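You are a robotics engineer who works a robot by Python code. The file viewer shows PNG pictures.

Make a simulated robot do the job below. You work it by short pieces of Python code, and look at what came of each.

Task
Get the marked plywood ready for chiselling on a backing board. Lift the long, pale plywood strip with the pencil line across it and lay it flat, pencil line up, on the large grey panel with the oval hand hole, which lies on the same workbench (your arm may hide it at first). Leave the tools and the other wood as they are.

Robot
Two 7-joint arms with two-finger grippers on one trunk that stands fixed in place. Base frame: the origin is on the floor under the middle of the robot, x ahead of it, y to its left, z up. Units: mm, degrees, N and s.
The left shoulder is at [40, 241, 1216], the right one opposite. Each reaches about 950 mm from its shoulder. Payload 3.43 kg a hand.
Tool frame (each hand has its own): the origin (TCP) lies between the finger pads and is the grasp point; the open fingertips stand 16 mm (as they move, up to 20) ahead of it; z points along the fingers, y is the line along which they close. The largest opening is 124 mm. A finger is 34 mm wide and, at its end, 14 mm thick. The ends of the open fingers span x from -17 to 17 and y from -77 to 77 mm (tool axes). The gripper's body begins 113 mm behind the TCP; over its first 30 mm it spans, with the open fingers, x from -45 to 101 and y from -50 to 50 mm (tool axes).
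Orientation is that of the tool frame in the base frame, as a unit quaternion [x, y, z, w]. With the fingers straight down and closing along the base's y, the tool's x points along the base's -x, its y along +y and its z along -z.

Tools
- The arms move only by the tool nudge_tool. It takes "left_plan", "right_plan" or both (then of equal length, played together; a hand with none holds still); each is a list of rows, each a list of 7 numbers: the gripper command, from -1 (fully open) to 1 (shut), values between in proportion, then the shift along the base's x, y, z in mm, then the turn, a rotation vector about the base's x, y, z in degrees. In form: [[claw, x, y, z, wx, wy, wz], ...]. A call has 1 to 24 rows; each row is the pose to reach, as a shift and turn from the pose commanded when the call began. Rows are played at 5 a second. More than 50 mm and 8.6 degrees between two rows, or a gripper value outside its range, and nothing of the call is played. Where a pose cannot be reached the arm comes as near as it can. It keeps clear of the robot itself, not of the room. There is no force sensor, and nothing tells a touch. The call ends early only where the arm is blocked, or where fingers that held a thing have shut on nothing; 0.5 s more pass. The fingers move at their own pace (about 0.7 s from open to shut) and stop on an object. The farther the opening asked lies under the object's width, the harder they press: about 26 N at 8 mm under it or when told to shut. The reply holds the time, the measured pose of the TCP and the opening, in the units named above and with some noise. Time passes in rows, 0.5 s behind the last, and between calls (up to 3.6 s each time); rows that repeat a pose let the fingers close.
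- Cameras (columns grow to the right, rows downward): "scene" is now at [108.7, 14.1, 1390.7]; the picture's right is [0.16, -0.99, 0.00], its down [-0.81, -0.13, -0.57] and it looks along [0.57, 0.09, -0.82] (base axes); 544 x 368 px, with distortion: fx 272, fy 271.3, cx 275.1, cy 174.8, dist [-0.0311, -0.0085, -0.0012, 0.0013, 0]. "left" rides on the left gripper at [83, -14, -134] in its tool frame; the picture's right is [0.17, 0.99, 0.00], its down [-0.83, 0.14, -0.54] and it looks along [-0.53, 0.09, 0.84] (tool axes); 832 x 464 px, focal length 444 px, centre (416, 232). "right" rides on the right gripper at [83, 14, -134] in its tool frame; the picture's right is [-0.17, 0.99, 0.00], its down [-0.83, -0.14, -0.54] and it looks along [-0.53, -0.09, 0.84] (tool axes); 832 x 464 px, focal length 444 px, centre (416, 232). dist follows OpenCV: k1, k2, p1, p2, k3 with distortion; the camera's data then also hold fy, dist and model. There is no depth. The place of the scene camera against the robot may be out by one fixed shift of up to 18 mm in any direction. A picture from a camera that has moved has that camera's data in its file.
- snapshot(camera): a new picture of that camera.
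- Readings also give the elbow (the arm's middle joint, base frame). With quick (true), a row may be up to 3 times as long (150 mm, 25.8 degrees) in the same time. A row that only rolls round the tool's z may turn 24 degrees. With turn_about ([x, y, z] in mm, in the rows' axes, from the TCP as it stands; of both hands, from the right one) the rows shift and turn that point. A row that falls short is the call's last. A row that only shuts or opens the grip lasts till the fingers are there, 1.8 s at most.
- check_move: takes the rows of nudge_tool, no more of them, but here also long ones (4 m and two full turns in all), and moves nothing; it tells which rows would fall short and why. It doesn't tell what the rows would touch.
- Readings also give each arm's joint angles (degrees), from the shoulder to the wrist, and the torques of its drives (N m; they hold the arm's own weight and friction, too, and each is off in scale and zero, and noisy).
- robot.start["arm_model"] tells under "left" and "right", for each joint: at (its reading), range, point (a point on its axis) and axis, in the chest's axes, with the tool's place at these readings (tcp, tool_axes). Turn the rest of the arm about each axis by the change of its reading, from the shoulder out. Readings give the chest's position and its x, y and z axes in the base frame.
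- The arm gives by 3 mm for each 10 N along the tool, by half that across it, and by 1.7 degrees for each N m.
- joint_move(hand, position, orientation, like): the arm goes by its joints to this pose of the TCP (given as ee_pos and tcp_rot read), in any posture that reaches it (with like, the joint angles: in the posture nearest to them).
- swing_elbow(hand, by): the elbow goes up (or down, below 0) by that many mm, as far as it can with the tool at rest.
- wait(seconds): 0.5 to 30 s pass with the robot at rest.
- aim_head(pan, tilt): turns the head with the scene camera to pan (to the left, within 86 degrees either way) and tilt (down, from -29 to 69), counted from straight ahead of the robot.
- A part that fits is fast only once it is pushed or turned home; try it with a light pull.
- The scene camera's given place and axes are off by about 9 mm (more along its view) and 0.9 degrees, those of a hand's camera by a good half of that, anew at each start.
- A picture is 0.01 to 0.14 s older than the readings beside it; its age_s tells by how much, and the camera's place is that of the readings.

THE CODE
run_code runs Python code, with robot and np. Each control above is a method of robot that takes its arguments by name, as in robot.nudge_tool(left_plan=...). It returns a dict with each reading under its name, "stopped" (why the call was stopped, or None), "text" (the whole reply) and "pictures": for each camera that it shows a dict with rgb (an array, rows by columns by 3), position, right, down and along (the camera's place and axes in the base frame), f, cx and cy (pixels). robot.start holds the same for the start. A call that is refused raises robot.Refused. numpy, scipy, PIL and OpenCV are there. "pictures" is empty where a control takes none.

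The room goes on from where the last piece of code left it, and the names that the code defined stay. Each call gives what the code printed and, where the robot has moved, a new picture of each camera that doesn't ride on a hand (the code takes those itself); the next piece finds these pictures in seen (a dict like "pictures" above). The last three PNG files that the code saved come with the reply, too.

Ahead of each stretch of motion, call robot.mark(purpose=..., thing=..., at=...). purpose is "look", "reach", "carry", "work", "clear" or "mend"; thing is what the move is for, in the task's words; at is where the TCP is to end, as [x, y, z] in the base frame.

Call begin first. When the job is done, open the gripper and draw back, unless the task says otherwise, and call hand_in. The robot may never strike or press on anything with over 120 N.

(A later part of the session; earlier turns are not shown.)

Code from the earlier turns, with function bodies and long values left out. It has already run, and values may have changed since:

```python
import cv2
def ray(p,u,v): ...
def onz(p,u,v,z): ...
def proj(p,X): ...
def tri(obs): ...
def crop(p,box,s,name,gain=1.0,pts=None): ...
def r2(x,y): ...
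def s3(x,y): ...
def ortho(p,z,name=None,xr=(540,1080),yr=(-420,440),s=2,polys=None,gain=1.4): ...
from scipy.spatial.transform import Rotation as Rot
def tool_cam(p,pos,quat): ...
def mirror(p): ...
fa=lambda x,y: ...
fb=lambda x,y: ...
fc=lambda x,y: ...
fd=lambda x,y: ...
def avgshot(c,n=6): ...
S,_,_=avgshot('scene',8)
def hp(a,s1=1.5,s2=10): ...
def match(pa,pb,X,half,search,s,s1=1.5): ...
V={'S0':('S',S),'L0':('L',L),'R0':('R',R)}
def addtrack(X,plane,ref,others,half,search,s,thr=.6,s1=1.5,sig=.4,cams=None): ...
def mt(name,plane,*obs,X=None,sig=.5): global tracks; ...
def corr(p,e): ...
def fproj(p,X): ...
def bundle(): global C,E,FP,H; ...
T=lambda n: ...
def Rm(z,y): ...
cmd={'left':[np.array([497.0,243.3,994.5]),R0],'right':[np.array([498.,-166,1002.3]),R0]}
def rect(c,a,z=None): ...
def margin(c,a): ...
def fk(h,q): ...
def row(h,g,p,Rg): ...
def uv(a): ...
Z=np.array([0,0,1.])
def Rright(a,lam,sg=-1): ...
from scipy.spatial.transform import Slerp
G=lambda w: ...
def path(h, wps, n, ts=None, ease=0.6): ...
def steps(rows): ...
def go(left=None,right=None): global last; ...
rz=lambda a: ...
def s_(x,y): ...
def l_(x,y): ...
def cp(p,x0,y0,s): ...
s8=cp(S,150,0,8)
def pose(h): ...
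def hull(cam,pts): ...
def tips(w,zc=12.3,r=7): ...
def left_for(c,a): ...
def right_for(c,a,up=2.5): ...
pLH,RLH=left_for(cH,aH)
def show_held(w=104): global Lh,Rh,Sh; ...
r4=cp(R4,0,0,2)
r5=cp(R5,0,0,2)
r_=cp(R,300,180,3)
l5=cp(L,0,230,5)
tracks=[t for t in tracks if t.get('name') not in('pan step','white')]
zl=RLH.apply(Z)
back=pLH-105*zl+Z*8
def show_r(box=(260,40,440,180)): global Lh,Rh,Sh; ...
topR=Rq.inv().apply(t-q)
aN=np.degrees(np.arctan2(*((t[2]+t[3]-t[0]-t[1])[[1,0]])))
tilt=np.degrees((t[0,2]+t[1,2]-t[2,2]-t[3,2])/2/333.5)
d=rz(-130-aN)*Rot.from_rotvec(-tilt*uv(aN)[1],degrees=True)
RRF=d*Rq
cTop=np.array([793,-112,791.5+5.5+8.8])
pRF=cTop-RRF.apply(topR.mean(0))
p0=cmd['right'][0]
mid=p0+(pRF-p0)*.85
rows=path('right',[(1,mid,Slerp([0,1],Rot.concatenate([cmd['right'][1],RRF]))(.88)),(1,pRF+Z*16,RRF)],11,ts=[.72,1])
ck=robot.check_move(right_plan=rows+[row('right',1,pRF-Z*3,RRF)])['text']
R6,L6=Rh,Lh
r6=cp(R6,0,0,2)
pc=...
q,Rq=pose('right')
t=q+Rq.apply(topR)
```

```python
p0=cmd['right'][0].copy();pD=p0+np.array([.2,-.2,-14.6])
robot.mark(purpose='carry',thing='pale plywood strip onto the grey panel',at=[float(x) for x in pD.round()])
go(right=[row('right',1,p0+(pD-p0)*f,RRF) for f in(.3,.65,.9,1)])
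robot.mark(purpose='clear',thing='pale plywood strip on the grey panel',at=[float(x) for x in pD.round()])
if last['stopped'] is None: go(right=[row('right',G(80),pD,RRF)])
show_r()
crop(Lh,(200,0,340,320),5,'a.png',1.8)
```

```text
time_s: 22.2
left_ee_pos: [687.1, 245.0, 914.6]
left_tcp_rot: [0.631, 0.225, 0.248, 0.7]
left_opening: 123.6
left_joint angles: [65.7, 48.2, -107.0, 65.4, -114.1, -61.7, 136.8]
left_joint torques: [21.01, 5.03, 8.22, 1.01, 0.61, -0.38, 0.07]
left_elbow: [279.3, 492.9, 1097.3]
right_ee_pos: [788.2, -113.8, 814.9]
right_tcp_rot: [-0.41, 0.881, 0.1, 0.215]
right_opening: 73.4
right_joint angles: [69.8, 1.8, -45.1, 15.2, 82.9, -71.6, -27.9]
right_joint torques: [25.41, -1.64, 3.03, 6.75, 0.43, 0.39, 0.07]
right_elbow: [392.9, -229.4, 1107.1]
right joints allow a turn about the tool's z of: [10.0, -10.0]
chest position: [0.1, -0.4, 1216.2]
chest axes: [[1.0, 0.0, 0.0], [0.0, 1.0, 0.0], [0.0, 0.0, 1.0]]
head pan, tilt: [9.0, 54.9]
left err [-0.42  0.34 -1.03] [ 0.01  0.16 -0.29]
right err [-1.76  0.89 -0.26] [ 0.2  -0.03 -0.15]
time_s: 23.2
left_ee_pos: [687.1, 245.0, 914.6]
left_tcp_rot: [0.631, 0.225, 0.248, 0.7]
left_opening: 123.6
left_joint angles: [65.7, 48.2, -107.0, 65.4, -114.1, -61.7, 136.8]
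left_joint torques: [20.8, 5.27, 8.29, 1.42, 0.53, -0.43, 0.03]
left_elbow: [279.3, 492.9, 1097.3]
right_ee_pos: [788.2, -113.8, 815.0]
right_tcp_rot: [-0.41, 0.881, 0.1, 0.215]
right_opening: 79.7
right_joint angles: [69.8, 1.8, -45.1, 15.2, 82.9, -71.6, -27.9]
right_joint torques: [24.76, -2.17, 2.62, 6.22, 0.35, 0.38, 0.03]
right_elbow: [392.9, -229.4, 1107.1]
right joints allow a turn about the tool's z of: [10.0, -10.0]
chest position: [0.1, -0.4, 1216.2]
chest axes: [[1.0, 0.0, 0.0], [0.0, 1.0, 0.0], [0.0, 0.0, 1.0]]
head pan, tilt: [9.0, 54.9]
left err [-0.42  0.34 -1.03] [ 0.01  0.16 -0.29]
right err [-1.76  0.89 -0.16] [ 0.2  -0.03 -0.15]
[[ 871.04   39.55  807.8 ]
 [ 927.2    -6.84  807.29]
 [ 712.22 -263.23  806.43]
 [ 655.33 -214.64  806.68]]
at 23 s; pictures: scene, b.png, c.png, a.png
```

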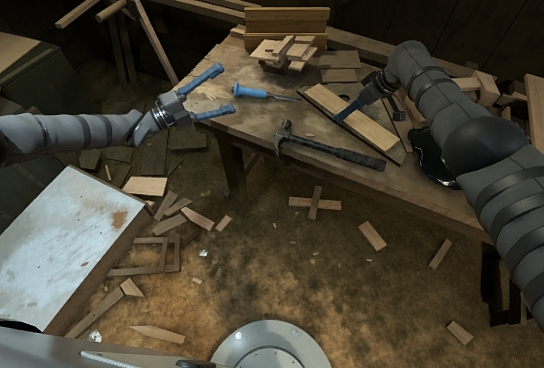

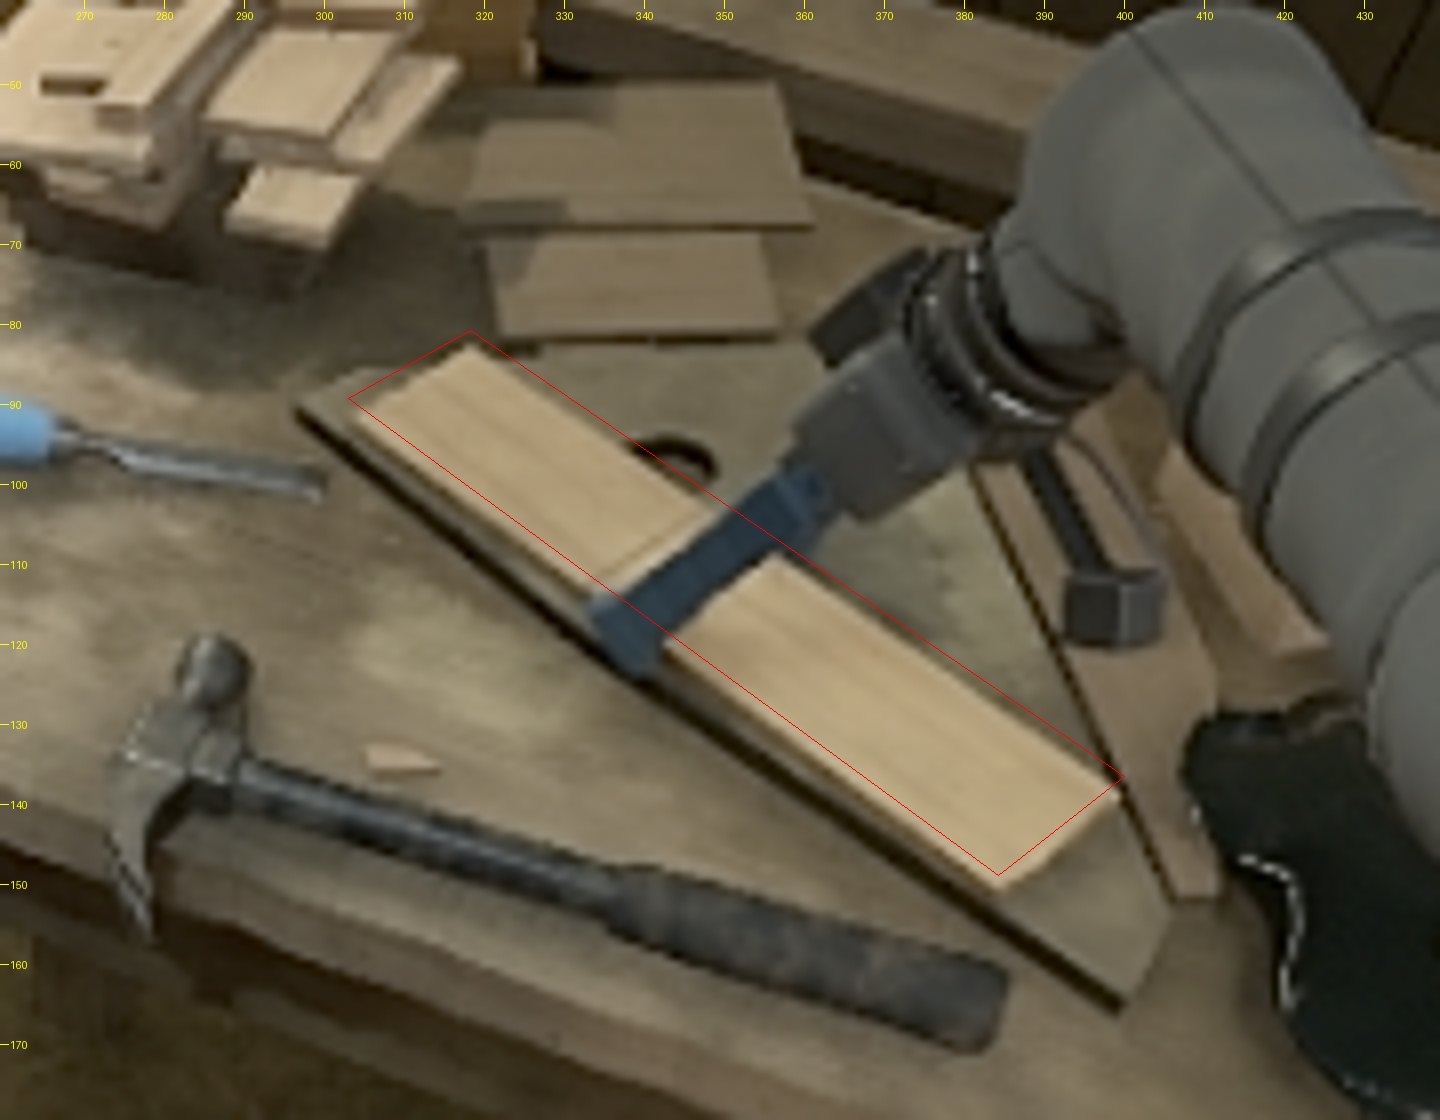

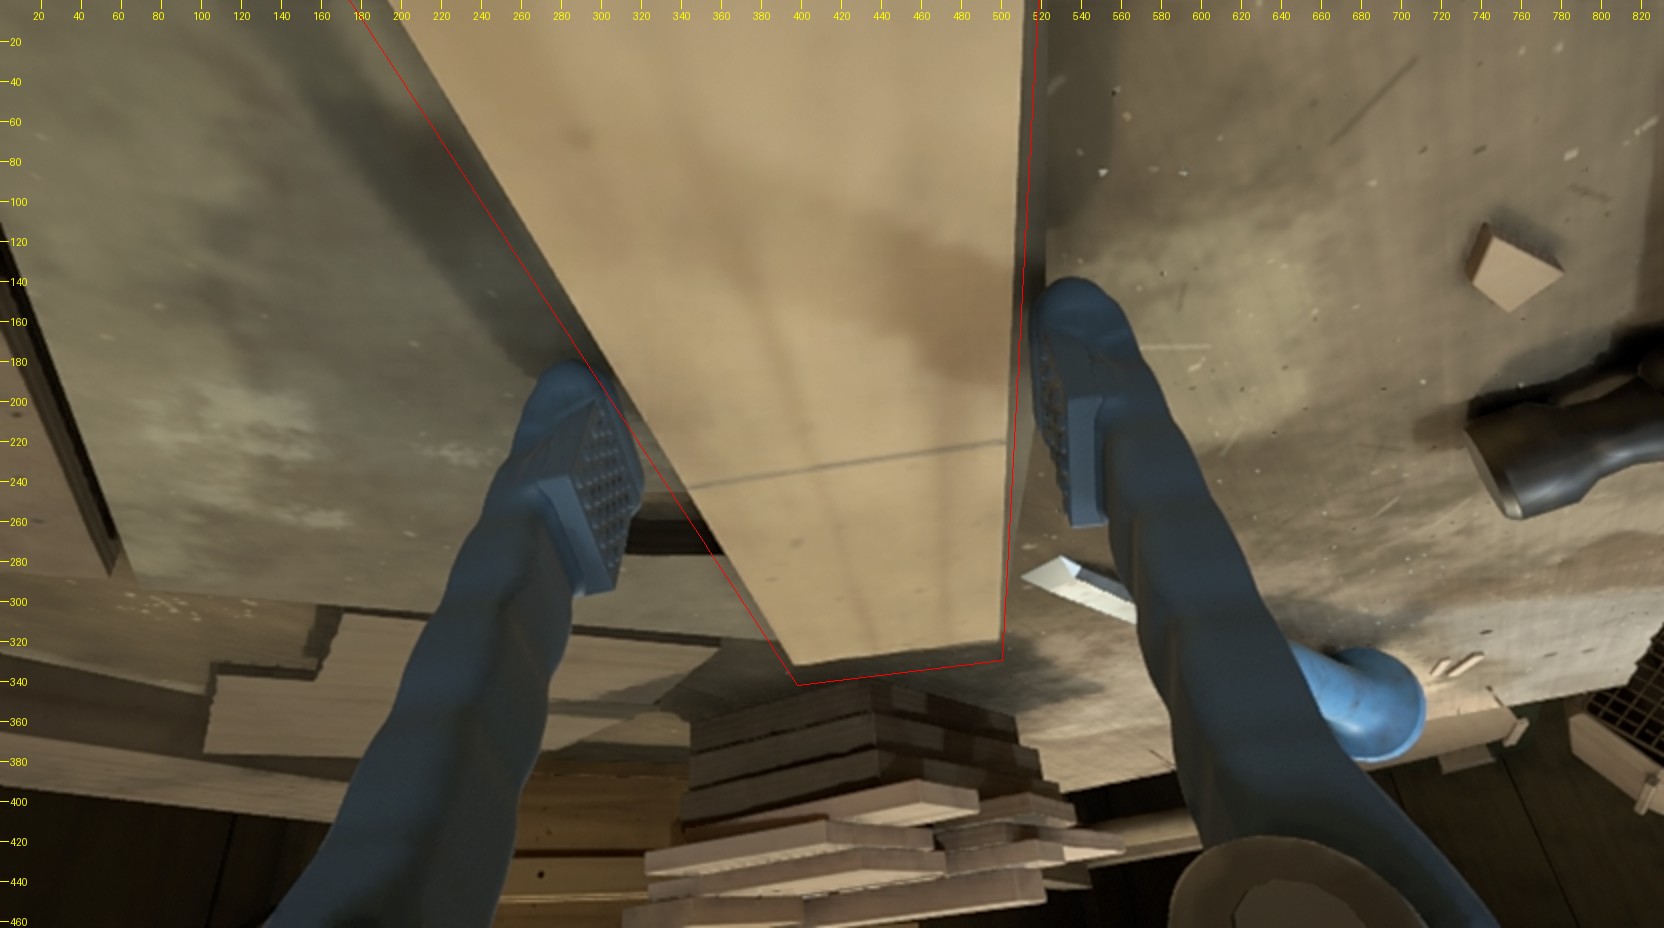

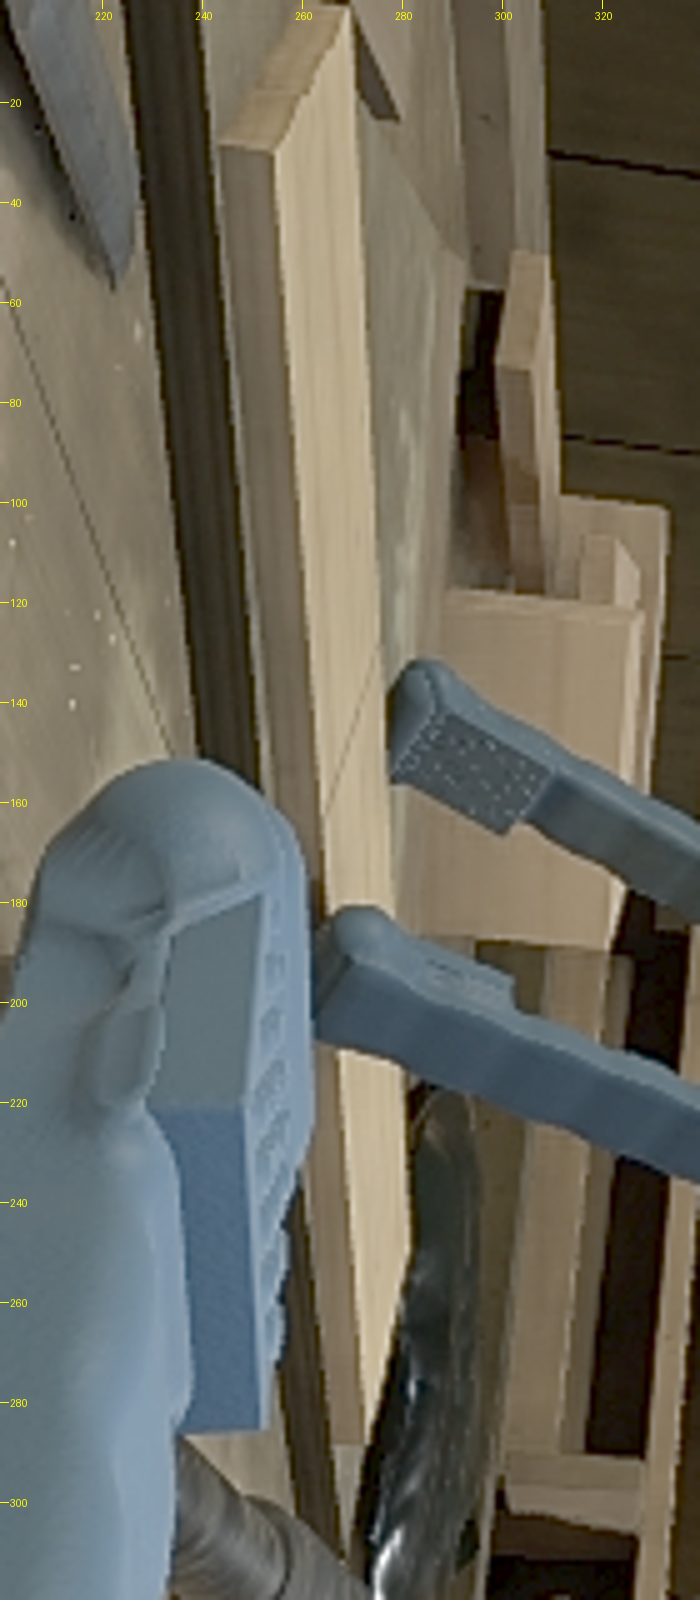

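```python
pE=pD-160*RRF.apply(Z)
rows=[row('right',G(w),pD+(pE-pD)*f,RRF) for f,w in[(.03,95),(.12,110),(.28,124),(.5,124),(.72,124),(.9,124),(1,124)]]
ck=robot.check_move(right_plan=rows)['text'];print(ck)
if ck.startswith('every'):
    robot.mark(purpose='clear',thing='pale plywood strip on the grey panel',at=[float(x) for x in pE.round()])
    go(right=rows)
Se,_,_=avgshot('scene');Re,_,_=avgshot('right')
crop(Se,(180,20,480,200),5,'a.png',1.4)
crop(S,(180,20,480,200),5,'b.png',1.4)
crop(Re,(0,0,832,464),2,'c.png',1.2)
```

```text
every row is in reach
time_s: 25.1
left_ee_pos: [687.1, 244.9, 914.6]
left_tcp_rot: [0.631, 0.225, 0.248, 0.7]
left_opening: 123.6
left_joint angles: [65.7, 48.2, -107.0, 65.4, -114.1, -61.7, 136.8]
left_joint torques: [21.1, 5.34, 8.27, 1.18, 0.56, -0.37, 0.04]
left_elbow: [279.3, 492.9, 1097.3]
right_ee_pos: [743.4, -170.4, 957.3]
right_tcp_rot: [-0.41, 0.881, 0.099, 0.215]
right_opening: 123.8
right_joint angles: [65.2, 22.5, -43.0, 62.0, 93.3, -100.2, 5.4]
right_joint torques: [23.7, -0.34, 7.56, 5.14, 0.35, 0.33, 0.02]
right_elbow: [362.6, -359.5, 1090.3]
right joints allow a turn about the tool's z of: [170.0, -170.0]
chest position: [0.1, -0.4, 1216.2]
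chest axes: [[1.0, 0.0, 0.0], [0.0, 1.0, 0.0], [0.0, 0.0, 1.0]]
head pan, tilt: [9.0, 54.9]
left err [-0.42  0.24 -1.03] [ 0.01  0.16 -0.29]
right err [ 0.68  0.3  -0.1 ] [ 0.09 -0.08 -0.17]
at 25 s; pictures: scene, a.png, b.png, c.png
```

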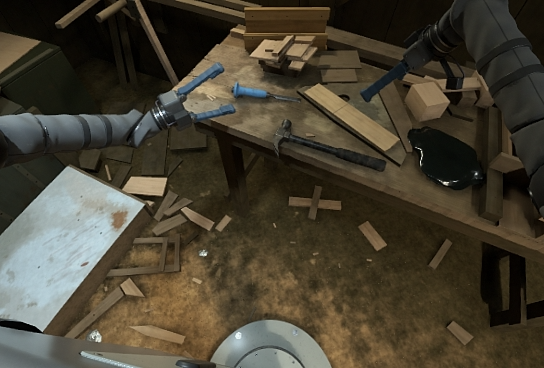

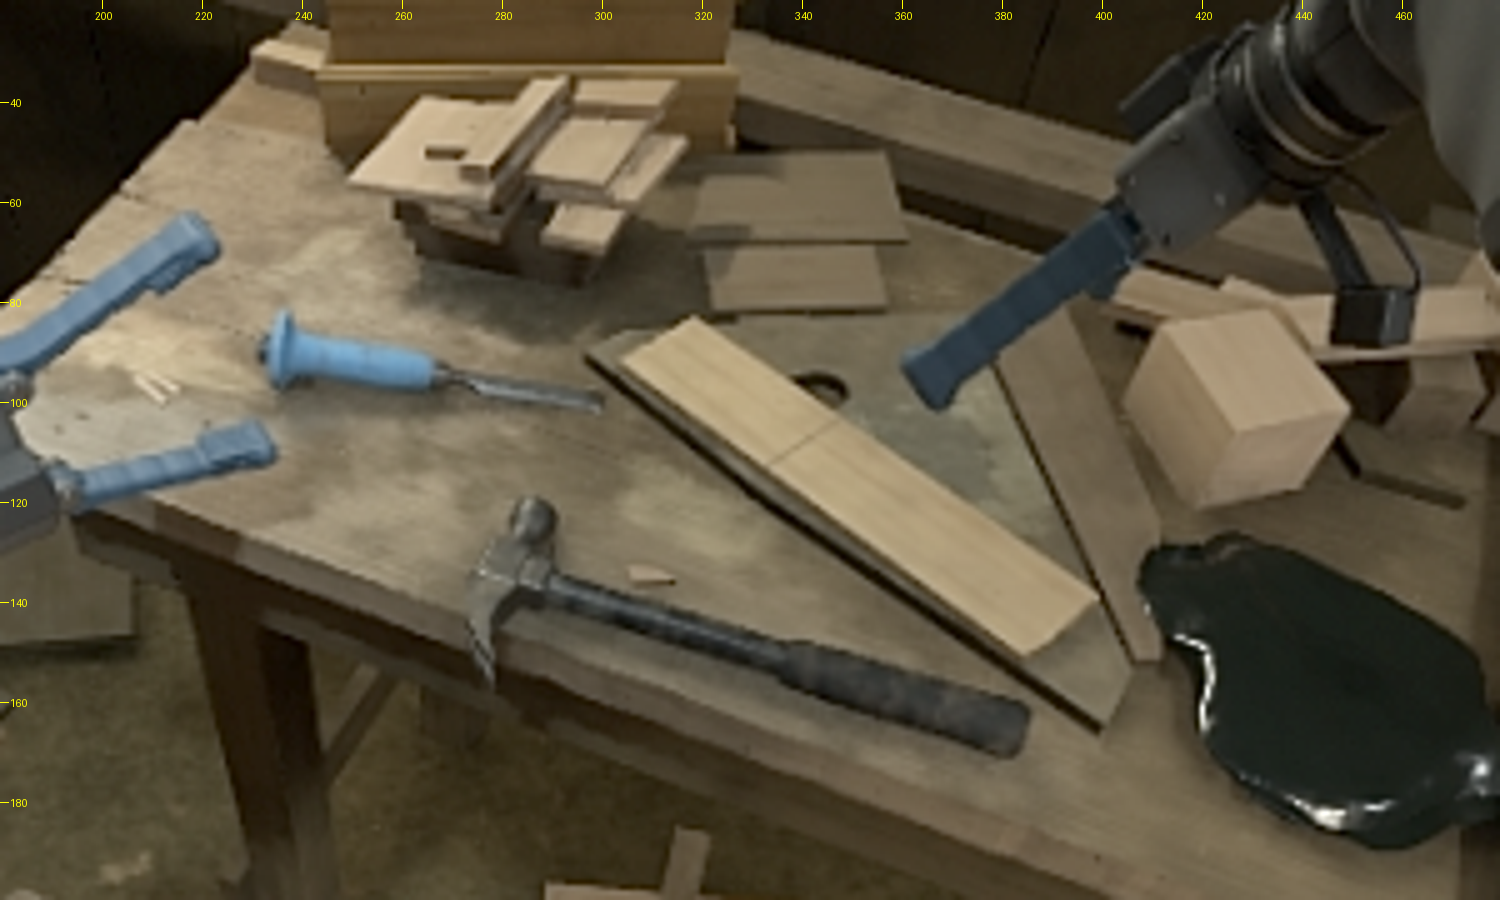

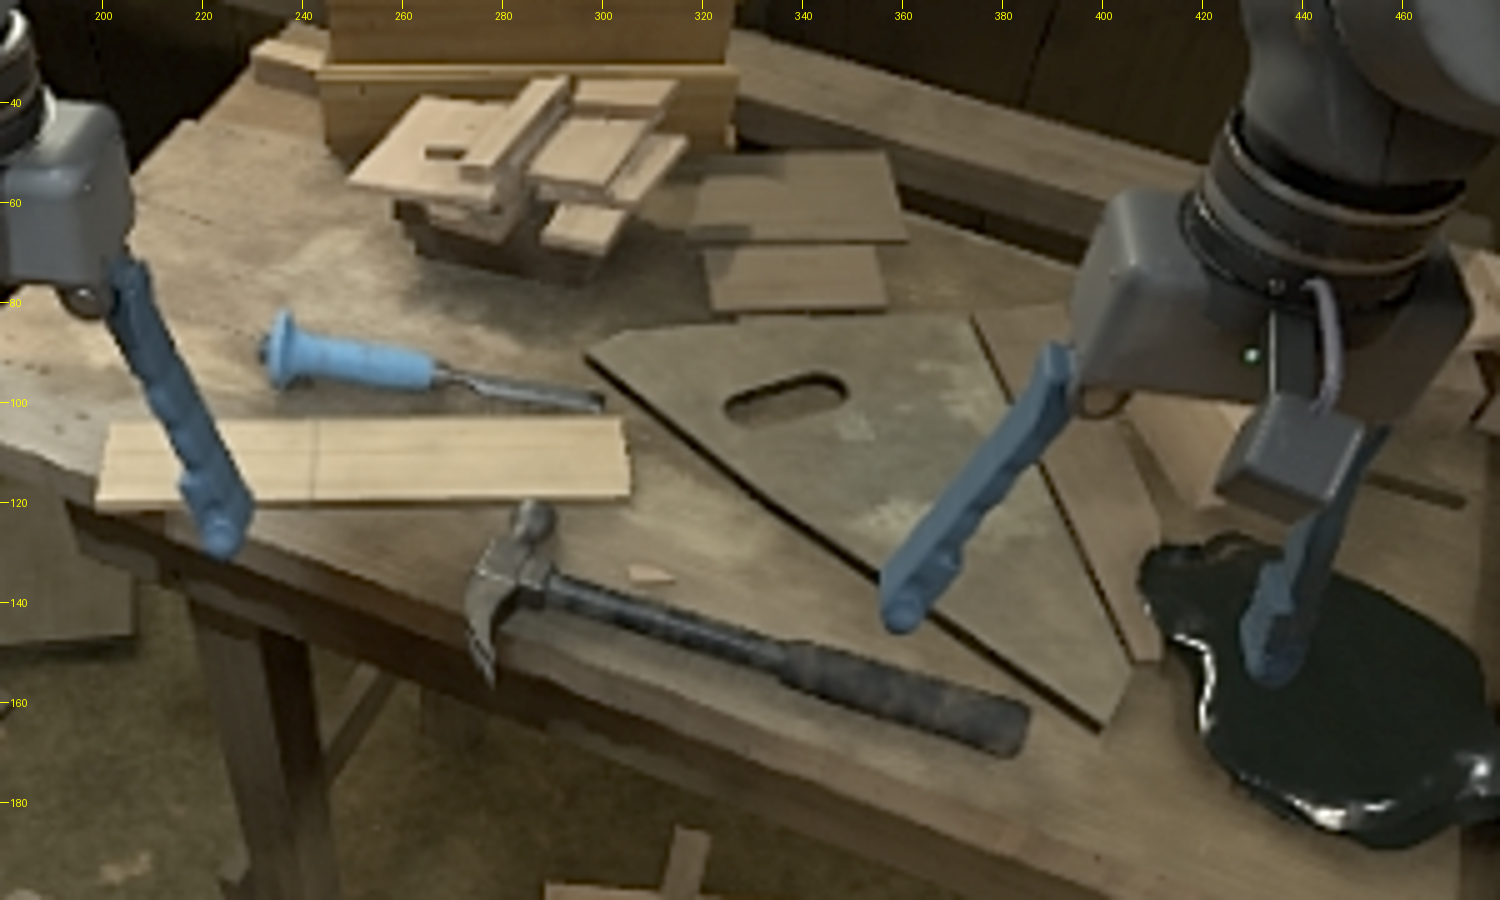

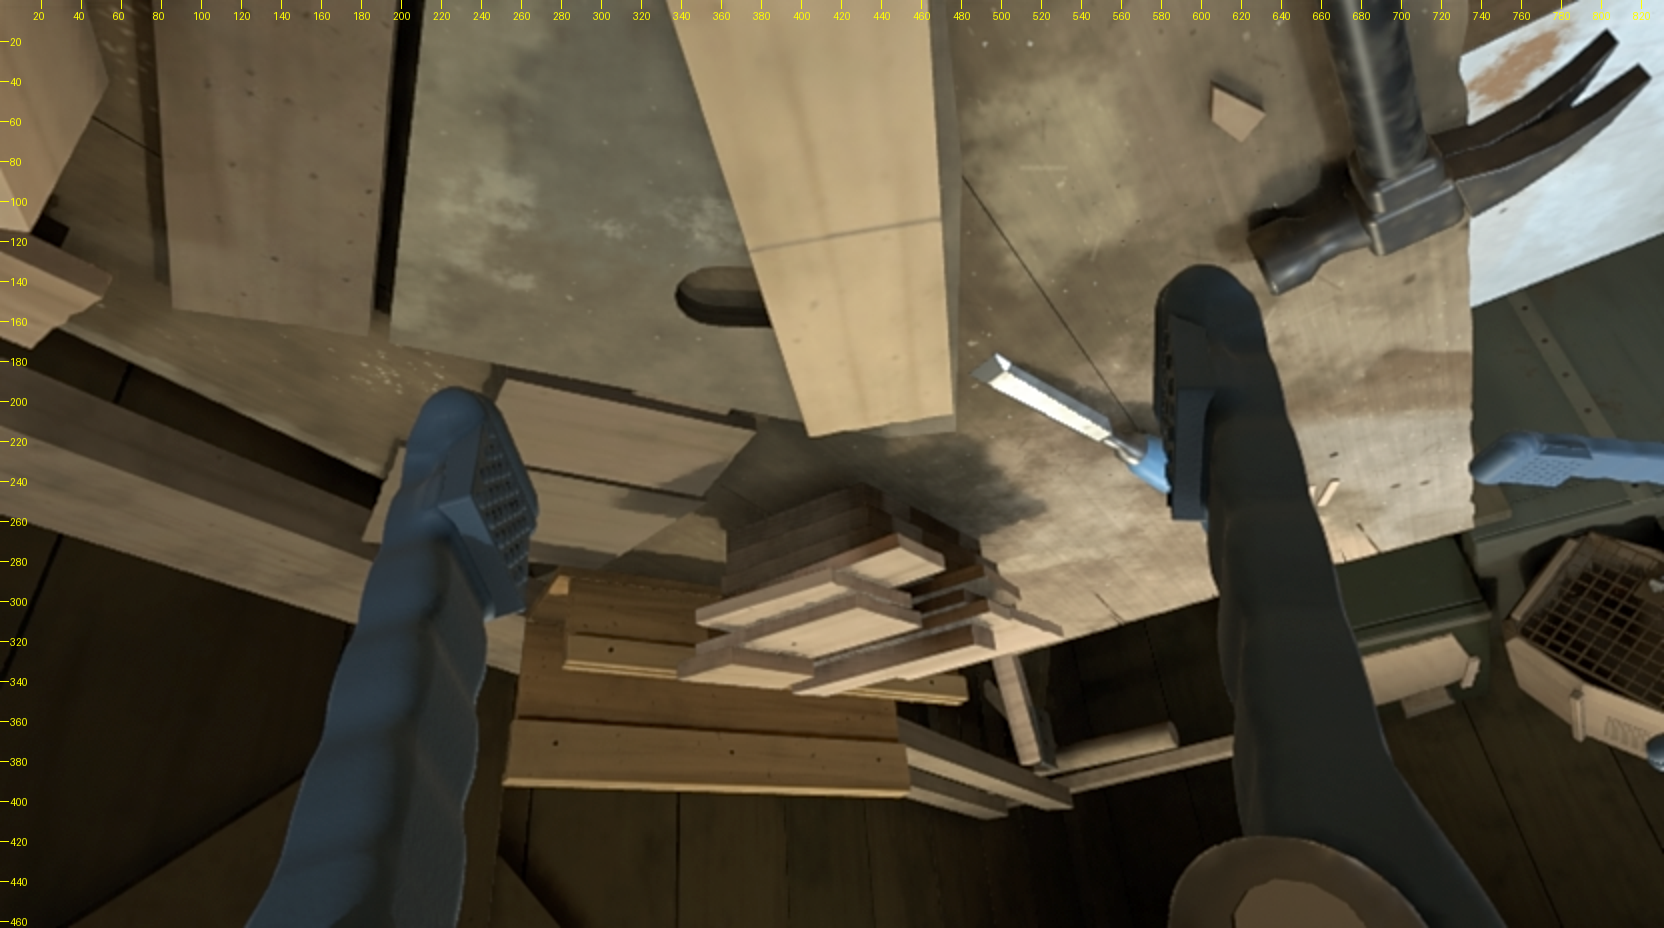

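Request:
hand_in()

```text
Handed in.
```

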